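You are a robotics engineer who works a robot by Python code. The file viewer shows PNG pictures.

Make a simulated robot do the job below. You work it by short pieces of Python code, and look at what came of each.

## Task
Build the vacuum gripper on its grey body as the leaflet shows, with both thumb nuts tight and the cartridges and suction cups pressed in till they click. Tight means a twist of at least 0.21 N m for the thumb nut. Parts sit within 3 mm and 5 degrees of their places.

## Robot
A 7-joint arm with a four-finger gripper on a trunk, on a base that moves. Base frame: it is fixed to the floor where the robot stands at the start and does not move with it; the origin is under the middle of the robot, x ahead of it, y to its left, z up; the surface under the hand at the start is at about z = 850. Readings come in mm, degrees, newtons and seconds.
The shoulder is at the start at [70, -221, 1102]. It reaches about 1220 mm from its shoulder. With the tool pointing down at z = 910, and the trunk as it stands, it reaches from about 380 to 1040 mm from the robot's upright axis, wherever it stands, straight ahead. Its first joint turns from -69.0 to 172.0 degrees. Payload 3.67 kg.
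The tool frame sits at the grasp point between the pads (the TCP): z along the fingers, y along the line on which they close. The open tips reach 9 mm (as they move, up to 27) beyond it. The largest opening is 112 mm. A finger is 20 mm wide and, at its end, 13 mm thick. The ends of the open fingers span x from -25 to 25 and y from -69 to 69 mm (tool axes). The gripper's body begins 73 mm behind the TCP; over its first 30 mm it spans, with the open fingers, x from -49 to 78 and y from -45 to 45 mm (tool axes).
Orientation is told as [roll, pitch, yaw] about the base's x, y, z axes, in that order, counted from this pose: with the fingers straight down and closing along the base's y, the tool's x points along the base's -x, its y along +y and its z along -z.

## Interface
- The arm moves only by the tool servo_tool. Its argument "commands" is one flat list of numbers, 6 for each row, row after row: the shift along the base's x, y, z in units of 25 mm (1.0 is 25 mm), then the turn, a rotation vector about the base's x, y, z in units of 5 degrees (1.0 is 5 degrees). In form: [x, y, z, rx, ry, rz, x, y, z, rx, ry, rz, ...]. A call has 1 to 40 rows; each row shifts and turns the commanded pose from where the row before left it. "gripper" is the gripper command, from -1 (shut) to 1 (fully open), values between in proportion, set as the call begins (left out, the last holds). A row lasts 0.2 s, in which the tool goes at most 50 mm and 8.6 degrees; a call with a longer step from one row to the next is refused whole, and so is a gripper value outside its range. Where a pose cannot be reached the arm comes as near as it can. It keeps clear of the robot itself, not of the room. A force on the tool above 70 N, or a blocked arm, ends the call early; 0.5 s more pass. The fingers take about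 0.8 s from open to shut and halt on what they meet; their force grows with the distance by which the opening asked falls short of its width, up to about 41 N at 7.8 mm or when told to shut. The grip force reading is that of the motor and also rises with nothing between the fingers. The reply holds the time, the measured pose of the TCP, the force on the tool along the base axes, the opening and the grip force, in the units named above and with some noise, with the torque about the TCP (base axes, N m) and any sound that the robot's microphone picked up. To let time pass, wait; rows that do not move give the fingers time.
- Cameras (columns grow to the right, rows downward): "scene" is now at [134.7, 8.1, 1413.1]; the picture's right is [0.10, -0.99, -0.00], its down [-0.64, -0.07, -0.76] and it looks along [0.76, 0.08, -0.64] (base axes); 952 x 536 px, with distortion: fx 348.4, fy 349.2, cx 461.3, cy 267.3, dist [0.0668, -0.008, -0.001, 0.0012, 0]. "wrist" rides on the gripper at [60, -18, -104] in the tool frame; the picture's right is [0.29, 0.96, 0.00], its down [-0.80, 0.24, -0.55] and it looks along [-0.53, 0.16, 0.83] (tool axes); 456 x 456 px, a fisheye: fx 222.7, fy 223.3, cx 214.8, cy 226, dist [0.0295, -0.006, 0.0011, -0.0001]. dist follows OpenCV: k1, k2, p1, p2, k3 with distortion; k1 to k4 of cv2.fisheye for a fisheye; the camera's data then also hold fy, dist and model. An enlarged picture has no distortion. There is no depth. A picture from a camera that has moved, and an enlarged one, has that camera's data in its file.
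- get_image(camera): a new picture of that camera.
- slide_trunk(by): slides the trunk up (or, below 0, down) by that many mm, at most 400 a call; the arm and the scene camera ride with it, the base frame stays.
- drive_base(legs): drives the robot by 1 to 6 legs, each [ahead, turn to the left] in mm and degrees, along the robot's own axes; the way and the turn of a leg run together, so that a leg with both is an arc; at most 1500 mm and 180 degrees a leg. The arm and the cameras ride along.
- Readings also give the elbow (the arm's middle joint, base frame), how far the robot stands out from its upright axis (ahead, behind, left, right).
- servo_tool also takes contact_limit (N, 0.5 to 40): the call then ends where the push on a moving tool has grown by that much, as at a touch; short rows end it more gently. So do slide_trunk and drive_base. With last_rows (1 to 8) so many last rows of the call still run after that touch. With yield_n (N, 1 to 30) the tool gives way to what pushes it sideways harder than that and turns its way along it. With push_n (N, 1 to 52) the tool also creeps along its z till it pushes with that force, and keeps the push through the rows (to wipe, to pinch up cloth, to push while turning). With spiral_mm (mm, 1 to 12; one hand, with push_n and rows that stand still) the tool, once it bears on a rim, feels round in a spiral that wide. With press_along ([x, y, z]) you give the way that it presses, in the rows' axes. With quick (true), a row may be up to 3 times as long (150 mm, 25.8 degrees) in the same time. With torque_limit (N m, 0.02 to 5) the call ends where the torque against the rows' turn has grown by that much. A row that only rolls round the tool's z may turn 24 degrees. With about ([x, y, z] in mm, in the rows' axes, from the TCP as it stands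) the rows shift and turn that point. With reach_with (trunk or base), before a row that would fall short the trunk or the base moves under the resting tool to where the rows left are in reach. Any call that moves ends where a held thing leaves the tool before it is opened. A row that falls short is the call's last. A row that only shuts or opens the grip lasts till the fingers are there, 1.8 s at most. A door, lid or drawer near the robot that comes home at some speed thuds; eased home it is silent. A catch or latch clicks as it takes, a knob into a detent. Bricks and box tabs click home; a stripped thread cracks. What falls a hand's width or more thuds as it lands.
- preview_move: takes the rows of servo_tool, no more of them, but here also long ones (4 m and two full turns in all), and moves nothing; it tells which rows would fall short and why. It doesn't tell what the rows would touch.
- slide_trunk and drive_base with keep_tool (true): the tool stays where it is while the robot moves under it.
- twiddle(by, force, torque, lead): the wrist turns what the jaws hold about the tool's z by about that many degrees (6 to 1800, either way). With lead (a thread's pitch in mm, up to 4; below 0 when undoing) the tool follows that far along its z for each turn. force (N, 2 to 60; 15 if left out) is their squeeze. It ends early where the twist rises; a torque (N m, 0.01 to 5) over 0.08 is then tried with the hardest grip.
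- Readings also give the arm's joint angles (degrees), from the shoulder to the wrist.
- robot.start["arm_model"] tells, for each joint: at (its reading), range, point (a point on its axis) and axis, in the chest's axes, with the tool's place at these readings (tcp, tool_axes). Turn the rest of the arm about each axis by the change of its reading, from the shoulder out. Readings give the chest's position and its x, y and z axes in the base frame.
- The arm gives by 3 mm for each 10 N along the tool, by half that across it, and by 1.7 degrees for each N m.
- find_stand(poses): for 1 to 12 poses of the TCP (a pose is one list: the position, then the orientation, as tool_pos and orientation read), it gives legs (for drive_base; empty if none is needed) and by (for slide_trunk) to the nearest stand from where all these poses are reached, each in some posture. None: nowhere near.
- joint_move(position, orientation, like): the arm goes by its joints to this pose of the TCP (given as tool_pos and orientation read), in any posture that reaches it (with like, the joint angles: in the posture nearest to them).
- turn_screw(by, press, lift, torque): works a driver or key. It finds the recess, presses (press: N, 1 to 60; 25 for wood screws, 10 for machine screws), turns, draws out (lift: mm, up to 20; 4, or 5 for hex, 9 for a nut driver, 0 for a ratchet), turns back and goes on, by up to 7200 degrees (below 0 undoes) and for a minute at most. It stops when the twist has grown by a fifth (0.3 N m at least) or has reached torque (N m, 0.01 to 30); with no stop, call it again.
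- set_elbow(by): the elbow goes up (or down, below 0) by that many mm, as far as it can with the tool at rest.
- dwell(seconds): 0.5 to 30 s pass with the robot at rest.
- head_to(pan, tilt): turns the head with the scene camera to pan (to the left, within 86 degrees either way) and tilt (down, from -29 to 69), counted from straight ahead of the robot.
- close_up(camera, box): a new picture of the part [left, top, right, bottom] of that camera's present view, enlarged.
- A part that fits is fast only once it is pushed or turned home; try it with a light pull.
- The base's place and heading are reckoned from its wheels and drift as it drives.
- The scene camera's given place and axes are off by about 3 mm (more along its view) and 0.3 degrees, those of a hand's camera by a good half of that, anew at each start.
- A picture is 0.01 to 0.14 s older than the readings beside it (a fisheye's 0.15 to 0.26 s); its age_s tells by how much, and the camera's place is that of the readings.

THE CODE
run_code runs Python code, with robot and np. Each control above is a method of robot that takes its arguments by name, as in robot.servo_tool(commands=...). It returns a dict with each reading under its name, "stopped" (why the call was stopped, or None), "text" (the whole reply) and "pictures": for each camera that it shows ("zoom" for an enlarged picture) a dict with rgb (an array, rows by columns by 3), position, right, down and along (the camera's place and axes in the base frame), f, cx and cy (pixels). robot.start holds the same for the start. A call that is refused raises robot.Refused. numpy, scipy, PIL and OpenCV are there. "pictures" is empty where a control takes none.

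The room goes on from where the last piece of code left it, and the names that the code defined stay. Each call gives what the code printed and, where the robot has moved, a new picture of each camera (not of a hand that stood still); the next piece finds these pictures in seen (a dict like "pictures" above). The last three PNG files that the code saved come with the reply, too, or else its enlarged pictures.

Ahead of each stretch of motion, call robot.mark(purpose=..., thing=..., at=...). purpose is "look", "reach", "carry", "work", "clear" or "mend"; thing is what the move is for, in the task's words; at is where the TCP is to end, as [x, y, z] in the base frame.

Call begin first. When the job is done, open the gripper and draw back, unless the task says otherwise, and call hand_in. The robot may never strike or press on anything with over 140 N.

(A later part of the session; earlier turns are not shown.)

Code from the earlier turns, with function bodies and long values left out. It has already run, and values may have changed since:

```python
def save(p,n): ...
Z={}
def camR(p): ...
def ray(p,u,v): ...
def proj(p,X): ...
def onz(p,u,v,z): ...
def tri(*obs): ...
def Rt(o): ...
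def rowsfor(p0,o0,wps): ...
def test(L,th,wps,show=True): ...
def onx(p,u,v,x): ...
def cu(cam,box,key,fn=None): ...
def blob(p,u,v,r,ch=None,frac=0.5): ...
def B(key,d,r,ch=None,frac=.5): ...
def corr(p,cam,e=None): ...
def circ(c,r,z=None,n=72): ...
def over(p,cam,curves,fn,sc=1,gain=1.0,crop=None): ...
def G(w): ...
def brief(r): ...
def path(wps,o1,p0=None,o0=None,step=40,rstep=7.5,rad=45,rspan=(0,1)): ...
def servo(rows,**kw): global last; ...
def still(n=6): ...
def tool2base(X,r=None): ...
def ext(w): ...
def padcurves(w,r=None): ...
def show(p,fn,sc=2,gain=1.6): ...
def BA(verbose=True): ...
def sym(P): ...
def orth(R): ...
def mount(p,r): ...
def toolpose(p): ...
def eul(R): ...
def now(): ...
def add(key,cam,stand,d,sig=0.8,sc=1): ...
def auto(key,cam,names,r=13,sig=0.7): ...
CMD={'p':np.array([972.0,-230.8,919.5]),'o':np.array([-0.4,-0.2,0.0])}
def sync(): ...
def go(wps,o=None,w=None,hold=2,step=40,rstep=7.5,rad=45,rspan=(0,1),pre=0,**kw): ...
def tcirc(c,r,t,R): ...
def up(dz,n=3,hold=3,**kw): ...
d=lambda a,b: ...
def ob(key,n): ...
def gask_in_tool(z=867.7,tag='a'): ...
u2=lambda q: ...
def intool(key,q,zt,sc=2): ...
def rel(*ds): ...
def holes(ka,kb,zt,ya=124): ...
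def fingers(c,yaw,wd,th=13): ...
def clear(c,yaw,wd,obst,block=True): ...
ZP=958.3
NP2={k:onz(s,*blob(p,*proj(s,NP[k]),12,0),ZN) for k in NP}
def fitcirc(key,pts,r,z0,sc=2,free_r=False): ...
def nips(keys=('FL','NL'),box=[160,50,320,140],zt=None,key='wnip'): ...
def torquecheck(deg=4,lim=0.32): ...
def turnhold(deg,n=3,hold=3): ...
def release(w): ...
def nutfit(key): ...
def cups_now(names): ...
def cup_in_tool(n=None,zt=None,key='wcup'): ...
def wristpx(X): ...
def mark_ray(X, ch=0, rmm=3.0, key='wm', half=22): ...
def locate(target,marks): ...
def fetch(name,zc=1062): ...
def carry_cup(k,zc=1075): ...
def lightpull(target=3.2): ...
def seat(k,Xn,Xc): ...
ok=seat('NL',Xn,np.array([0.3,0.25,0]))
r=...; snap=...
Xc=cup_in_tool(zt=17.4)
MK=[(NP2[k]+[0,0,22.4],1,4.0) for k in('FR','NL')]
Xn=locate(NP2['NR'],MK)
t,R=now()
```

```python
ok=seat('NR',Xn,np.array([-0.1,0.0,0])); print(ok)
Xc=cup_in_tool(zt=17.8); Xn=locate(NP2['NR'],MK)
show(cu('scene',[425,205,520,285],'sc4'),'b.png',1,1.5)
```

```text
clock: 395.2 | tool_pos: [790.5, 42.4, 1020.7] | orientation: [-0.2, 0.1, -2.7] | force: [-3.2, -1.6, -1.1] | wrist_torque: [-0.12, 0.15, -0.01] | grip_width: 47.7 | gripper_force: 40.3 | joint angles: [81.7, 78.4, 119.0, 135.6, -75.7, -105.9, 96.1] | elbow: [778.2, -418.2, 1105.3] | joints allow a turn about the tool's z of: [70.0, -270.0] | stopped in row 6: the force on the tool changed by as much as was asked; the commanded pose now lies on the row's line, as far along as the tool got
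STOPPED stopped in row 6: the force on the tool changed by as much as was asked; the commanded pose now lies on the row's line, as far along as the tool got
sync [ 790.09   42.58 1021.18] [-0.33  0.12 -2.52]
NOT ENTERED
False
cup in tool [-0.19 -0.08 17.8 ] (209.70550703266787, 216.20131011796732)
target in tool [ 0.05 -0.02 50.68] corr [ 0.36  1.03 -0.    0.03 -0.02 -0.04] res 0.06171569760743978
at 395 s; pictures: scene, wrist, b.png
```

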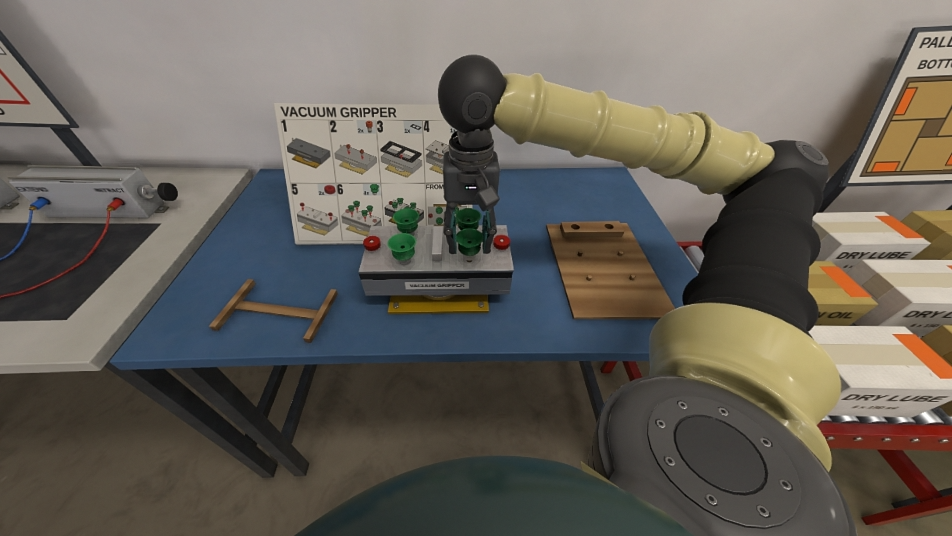

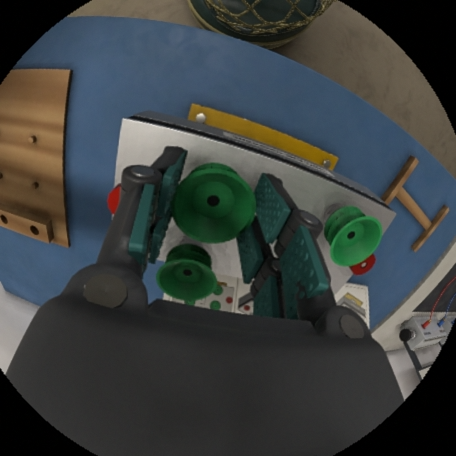

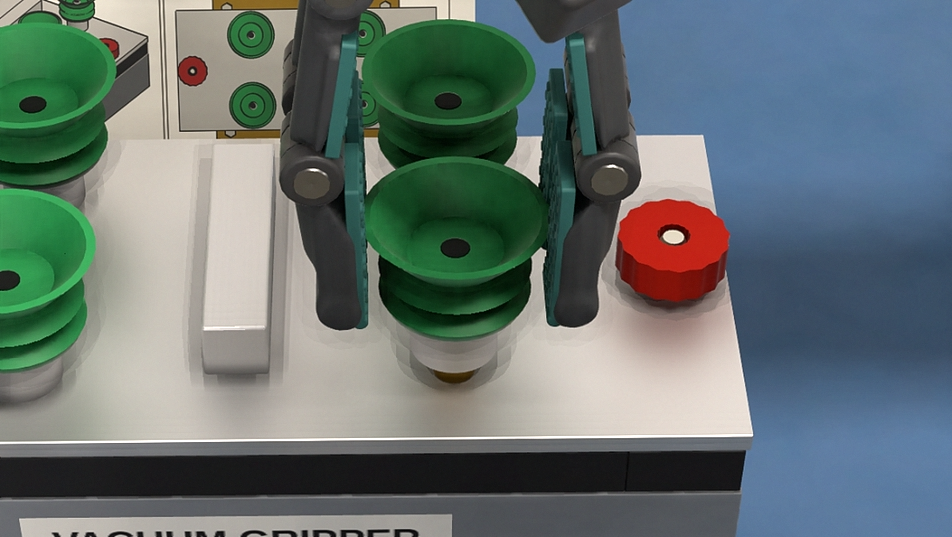

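```python
r=go(rel([-0.5,-0.3,-0.5],[-0.5,-0.3,-13]),step=2.5,rad=0.3,hold=0,contact_limit=10)
snap='snap' in r['text']
if r['tool_pos'][2]<1017:
    r=servo(np.zeros((4 if snap else 7,6)),push_n=18); snap|='snap' in r['text']
    if snap: r=lightpull(3.0)
print(snap)
Xc=cup_in_tool(zt=17.8); Xn=locate(NP2['NR'],MK)
show(cu('scene',[425,205,520,285],'sc4'),'b.png',1,1.5)
```

```text
clock: 397.0 | tool_pos: [789.2, 41.8, 1013.1] | orientation: [0.0, -0.1, -2.7] | force: [-5.0, -2.3, 7.2] | wrist_torque: [0.04, -0.1, -0.03] | grip_width: 47.7 | gripper_force: 40.0 | joint angles: [81.2, 78.9, 118.2, 136.1, -76.9, -104.7, 95.8] | elbow: [777.7, -420.2, 1104.8] | joints allow a turn about the tool's z of: [70.0, -260.0] | heard: snap
clock: 398.0 | tool_pos: [789.2, 41.8, 1013.1] | orientation: [0.0, -0.1, -2.7] | force: [-2.5, -1.6, 20.5] | mean force: [-3.83, -1.67, 15.33] | wrist_torque: [-0.05, 0.08, -0.05] | grip_width: 47.7 | gripper_force: 40.5 | joint angles: [81.3, 79.0, 118.0, 136.1, -76.9, -104.7, 95.8] | elbow: [777.7, -420.2, 1104.8] | joints allow a turn about the tool's z of: [70.0, -270.0]
clock: 399.1 | tool_pos: [789.2, 41.8, 1013.1] | orientation: [0.0, 0.0, -2.7] | force: [-5.2, -0.6, -1.2] | mean force: [-5.52, -0.93, -0.88] | wrist_torque: [0.07, -0.02, -0.06] | grip_width: 47.7 | gripper_force: 40.4 | joint angles: [81.7, 79.0, 117.7, 136.1, -76.8, -104.7, 95.9] | elbow: [780.2, -422.2, 1103.9] | joints allow a turn about the tool's z of: [70.0, -270.0]
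clock: 400.2 | tool_pos: [789.2, 41.8, 1013.1] | orientation: [0.0, 0.0, -2.7] | force: [-4.3, -0.8, -1.5] | mean force: [-5.18, -1.08, -1.24] | wrist_torque: [0.11, -0.02, -0.06] | grip_width: 47.7 | gripper_force: 40.3 | joint angles: [81.7, 79.0, 117.7, 136.1, -76.8, -104.6, 95.8] | elbow: [780.2, -422.2, 1103.9] | joints allow a turn about the tool's z of: [70.0, -270.0]
True
cup in tool [-0.17 -0.04 17.8 ] (209.85167646726225, 216.18911851181724)
target in tool [-0.58  0.17 41.34] corr [ 1.24  0.61 -0.08  0.   -0.   -0.  ] res 0.009545013131898372
at 400 s; pictures: scene, wrist, b.png
```

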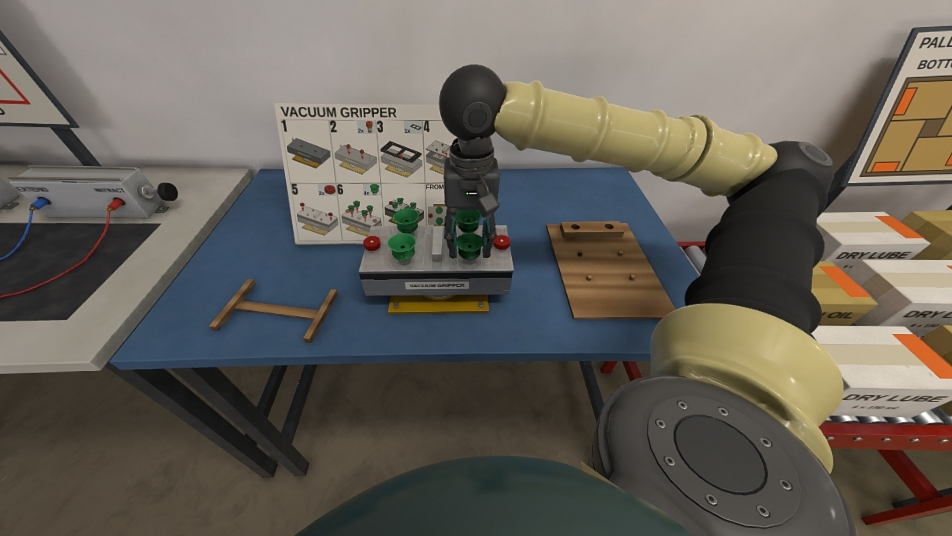

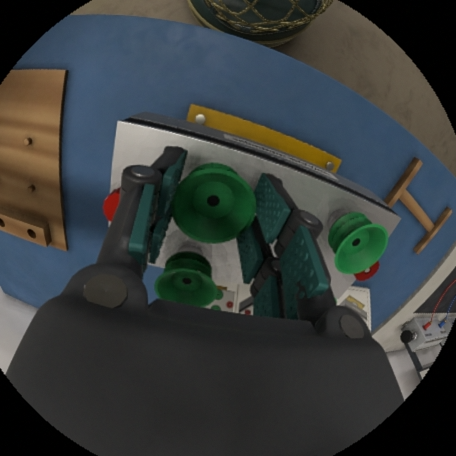

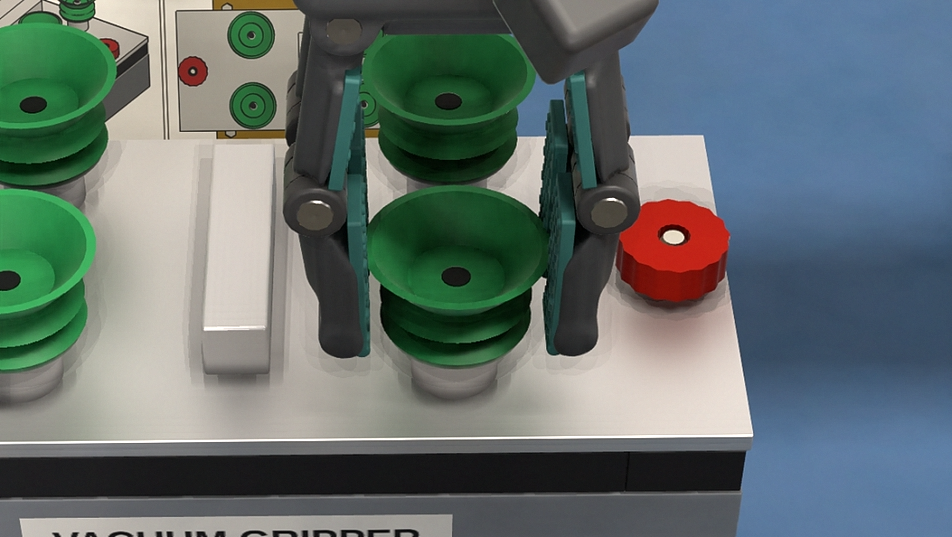

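```python
rows=np.zeros((5,6)); rows[:2,0]=-0.4/25; rows[:2,2]=0.35/25
r=servo(rows)
Xn=locate(NP2['NR'],MK)
```

```text
clock: 401.3 | tool_pos: [789.2, 41.8, 1013.1] | orientation: [0.0, 0.0, -2.7] | force: [-3.1, -1.0, -0.9] | mean force: [-2.35, -1.57, -1.4] | wrist_torque: [0.05, -0.01, -0.07] | grip_width: 47.7 | gripper_force: 40.6 | joint angles: [81.7, 79.0, 117.7, 136.1, -76.7, -104.6, 95.9] | elbow: [780.2, -422.2, 1103.9] | joints allow a turn about the tool's z of: [70.0, -270.0]
target in tool [-0.59  0.17 41.34] corr [ 1.26  0.56 -0.06  0.   -0.   -0.01] res 0.009871751093790238
at 401 s; pictures: scene, wrist, 607_zoom.png, 609_zoom.png
```

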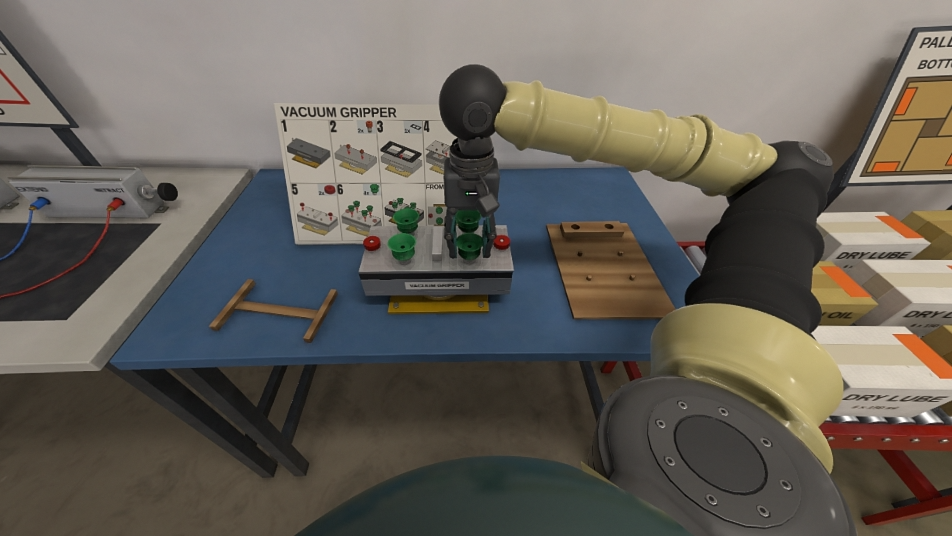

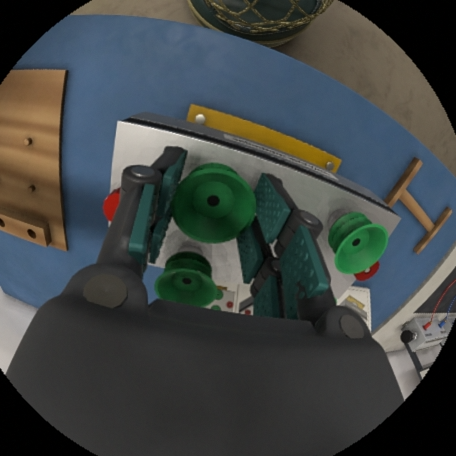

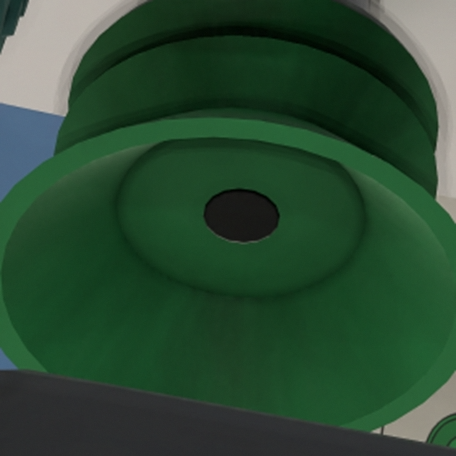

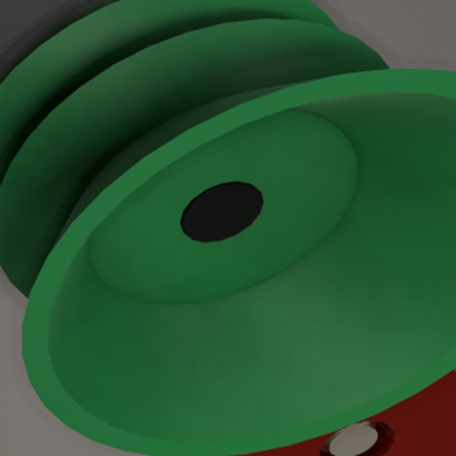

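```python
robot.mark(purpose='clear',thing='vacuum gripper',at=[810,-170,1130])
release(68); p0=CMD['p'].copy()
r=go([[p0[0],p0[1],1110],[810,-170,1130]],[0,0,-2.6],rad=50,hold=2)
p=cu('scene',[345,195,530,315],'final'); show(p,'a.png',1,1.3)
s=corr(p,'s'); w=robot.get_image(camera='wrist')['pictures']['wrist']
for k in NP2:
    X=NP2[k]+[0,0,22.4]; b_=blob(p,*proj(s,X),16,1); print(k,onz(s,*b_,X[2])-X)
show(cu('wrist',[270,110,430,270],'finalw'),'b.png',2,1.3)
```

```text
clock: 402.3 | tool_pos: [789.9, 41.4, 1013.2] | orientation: [0.0, 0.0, -2.8] | force: [-0.2, 0.0, 0.1] | mean force: [-1.51, 0.24, -1.15] | wrist_torque: [-0.02, -0.01, 0.0] | grip_width: 67.6 | gripper_force: 0.0 | joint angles: [81.7, 79.1, 117.7, 136.1, -76.6, -104.7, 95.8] | elbow: [776.9, -419.6, 1106.7] | joints allow a turn about the tool's z of: [70.0, -270.0]
clock: 404.9 | tool_pos: [810.3, -171.8, 1128.2] | orientation: [0.0, 0.1, -2.6] | force: [0.1, 0.1, -0.6] | mean force: [0.02, 0.03, 0.53] | wrist_torque: [0.0, -0.02, 0.0] | grip_width: 67.6 | gripper_force: 0.0 | joint angles: [87.0, 102.3, 126.6, 128.8, -66.8, -115.2, 69.4] | elbow: [606.7, -548.3, 1136.0] | joints allow a turn about the tool's z of: [100.0, -240.0]
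FL [-0.49 -0.01  0.  ]
FR [-0.52  0.13  0.  ]
NL [-0.5  -0.03  0.  ]
NR [-0.49  0.13  0.  ]
at 405 s; pictures: scene, wrist, a.png, b.png
```

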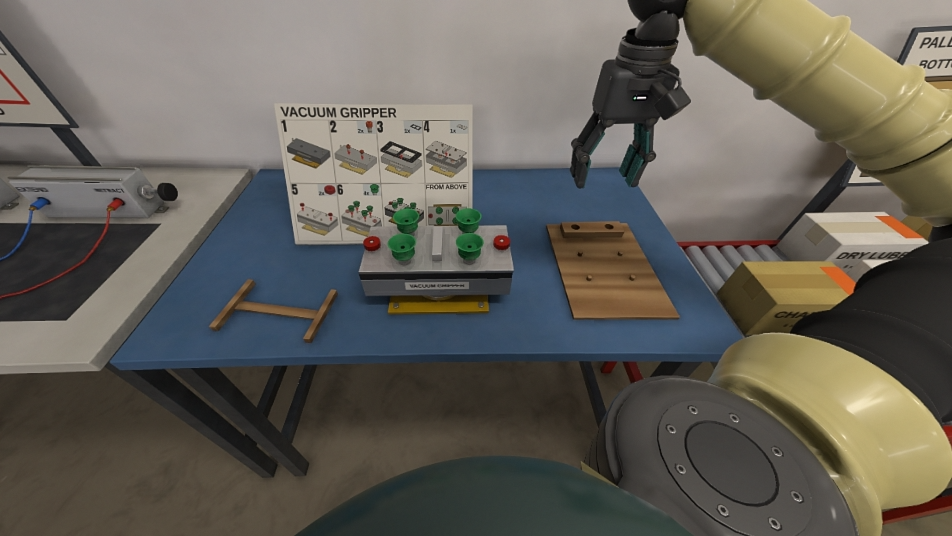

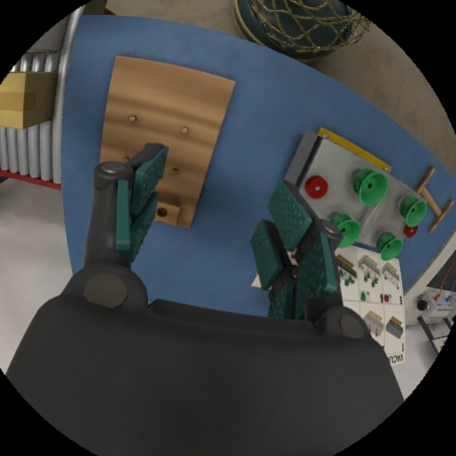

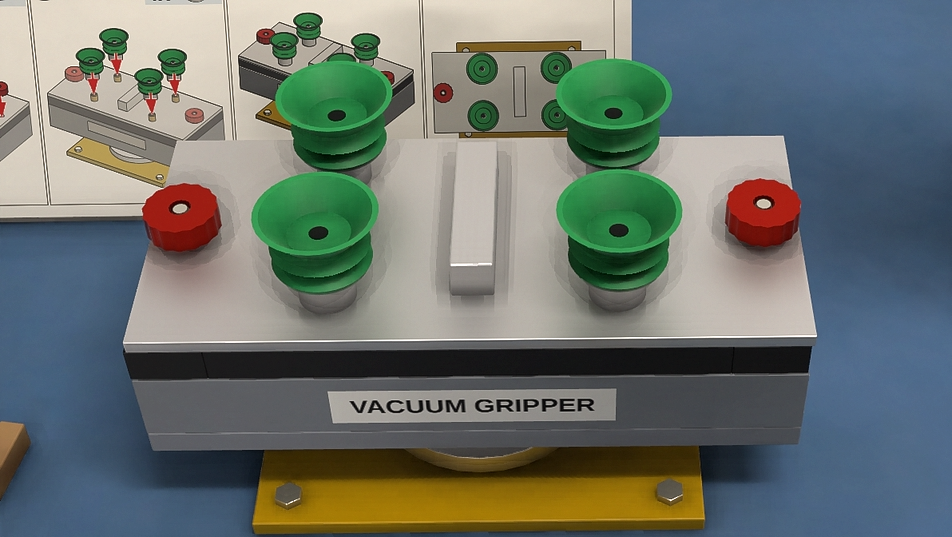

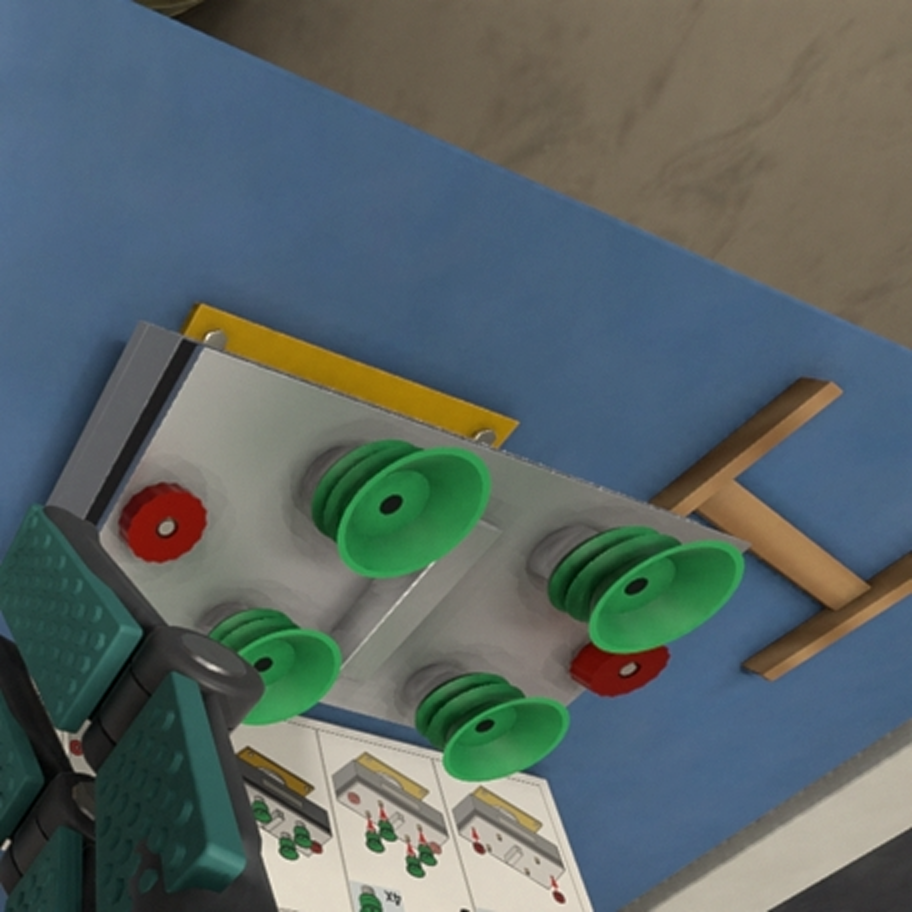

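Request:
hand_in()

```text
Handed in.
```

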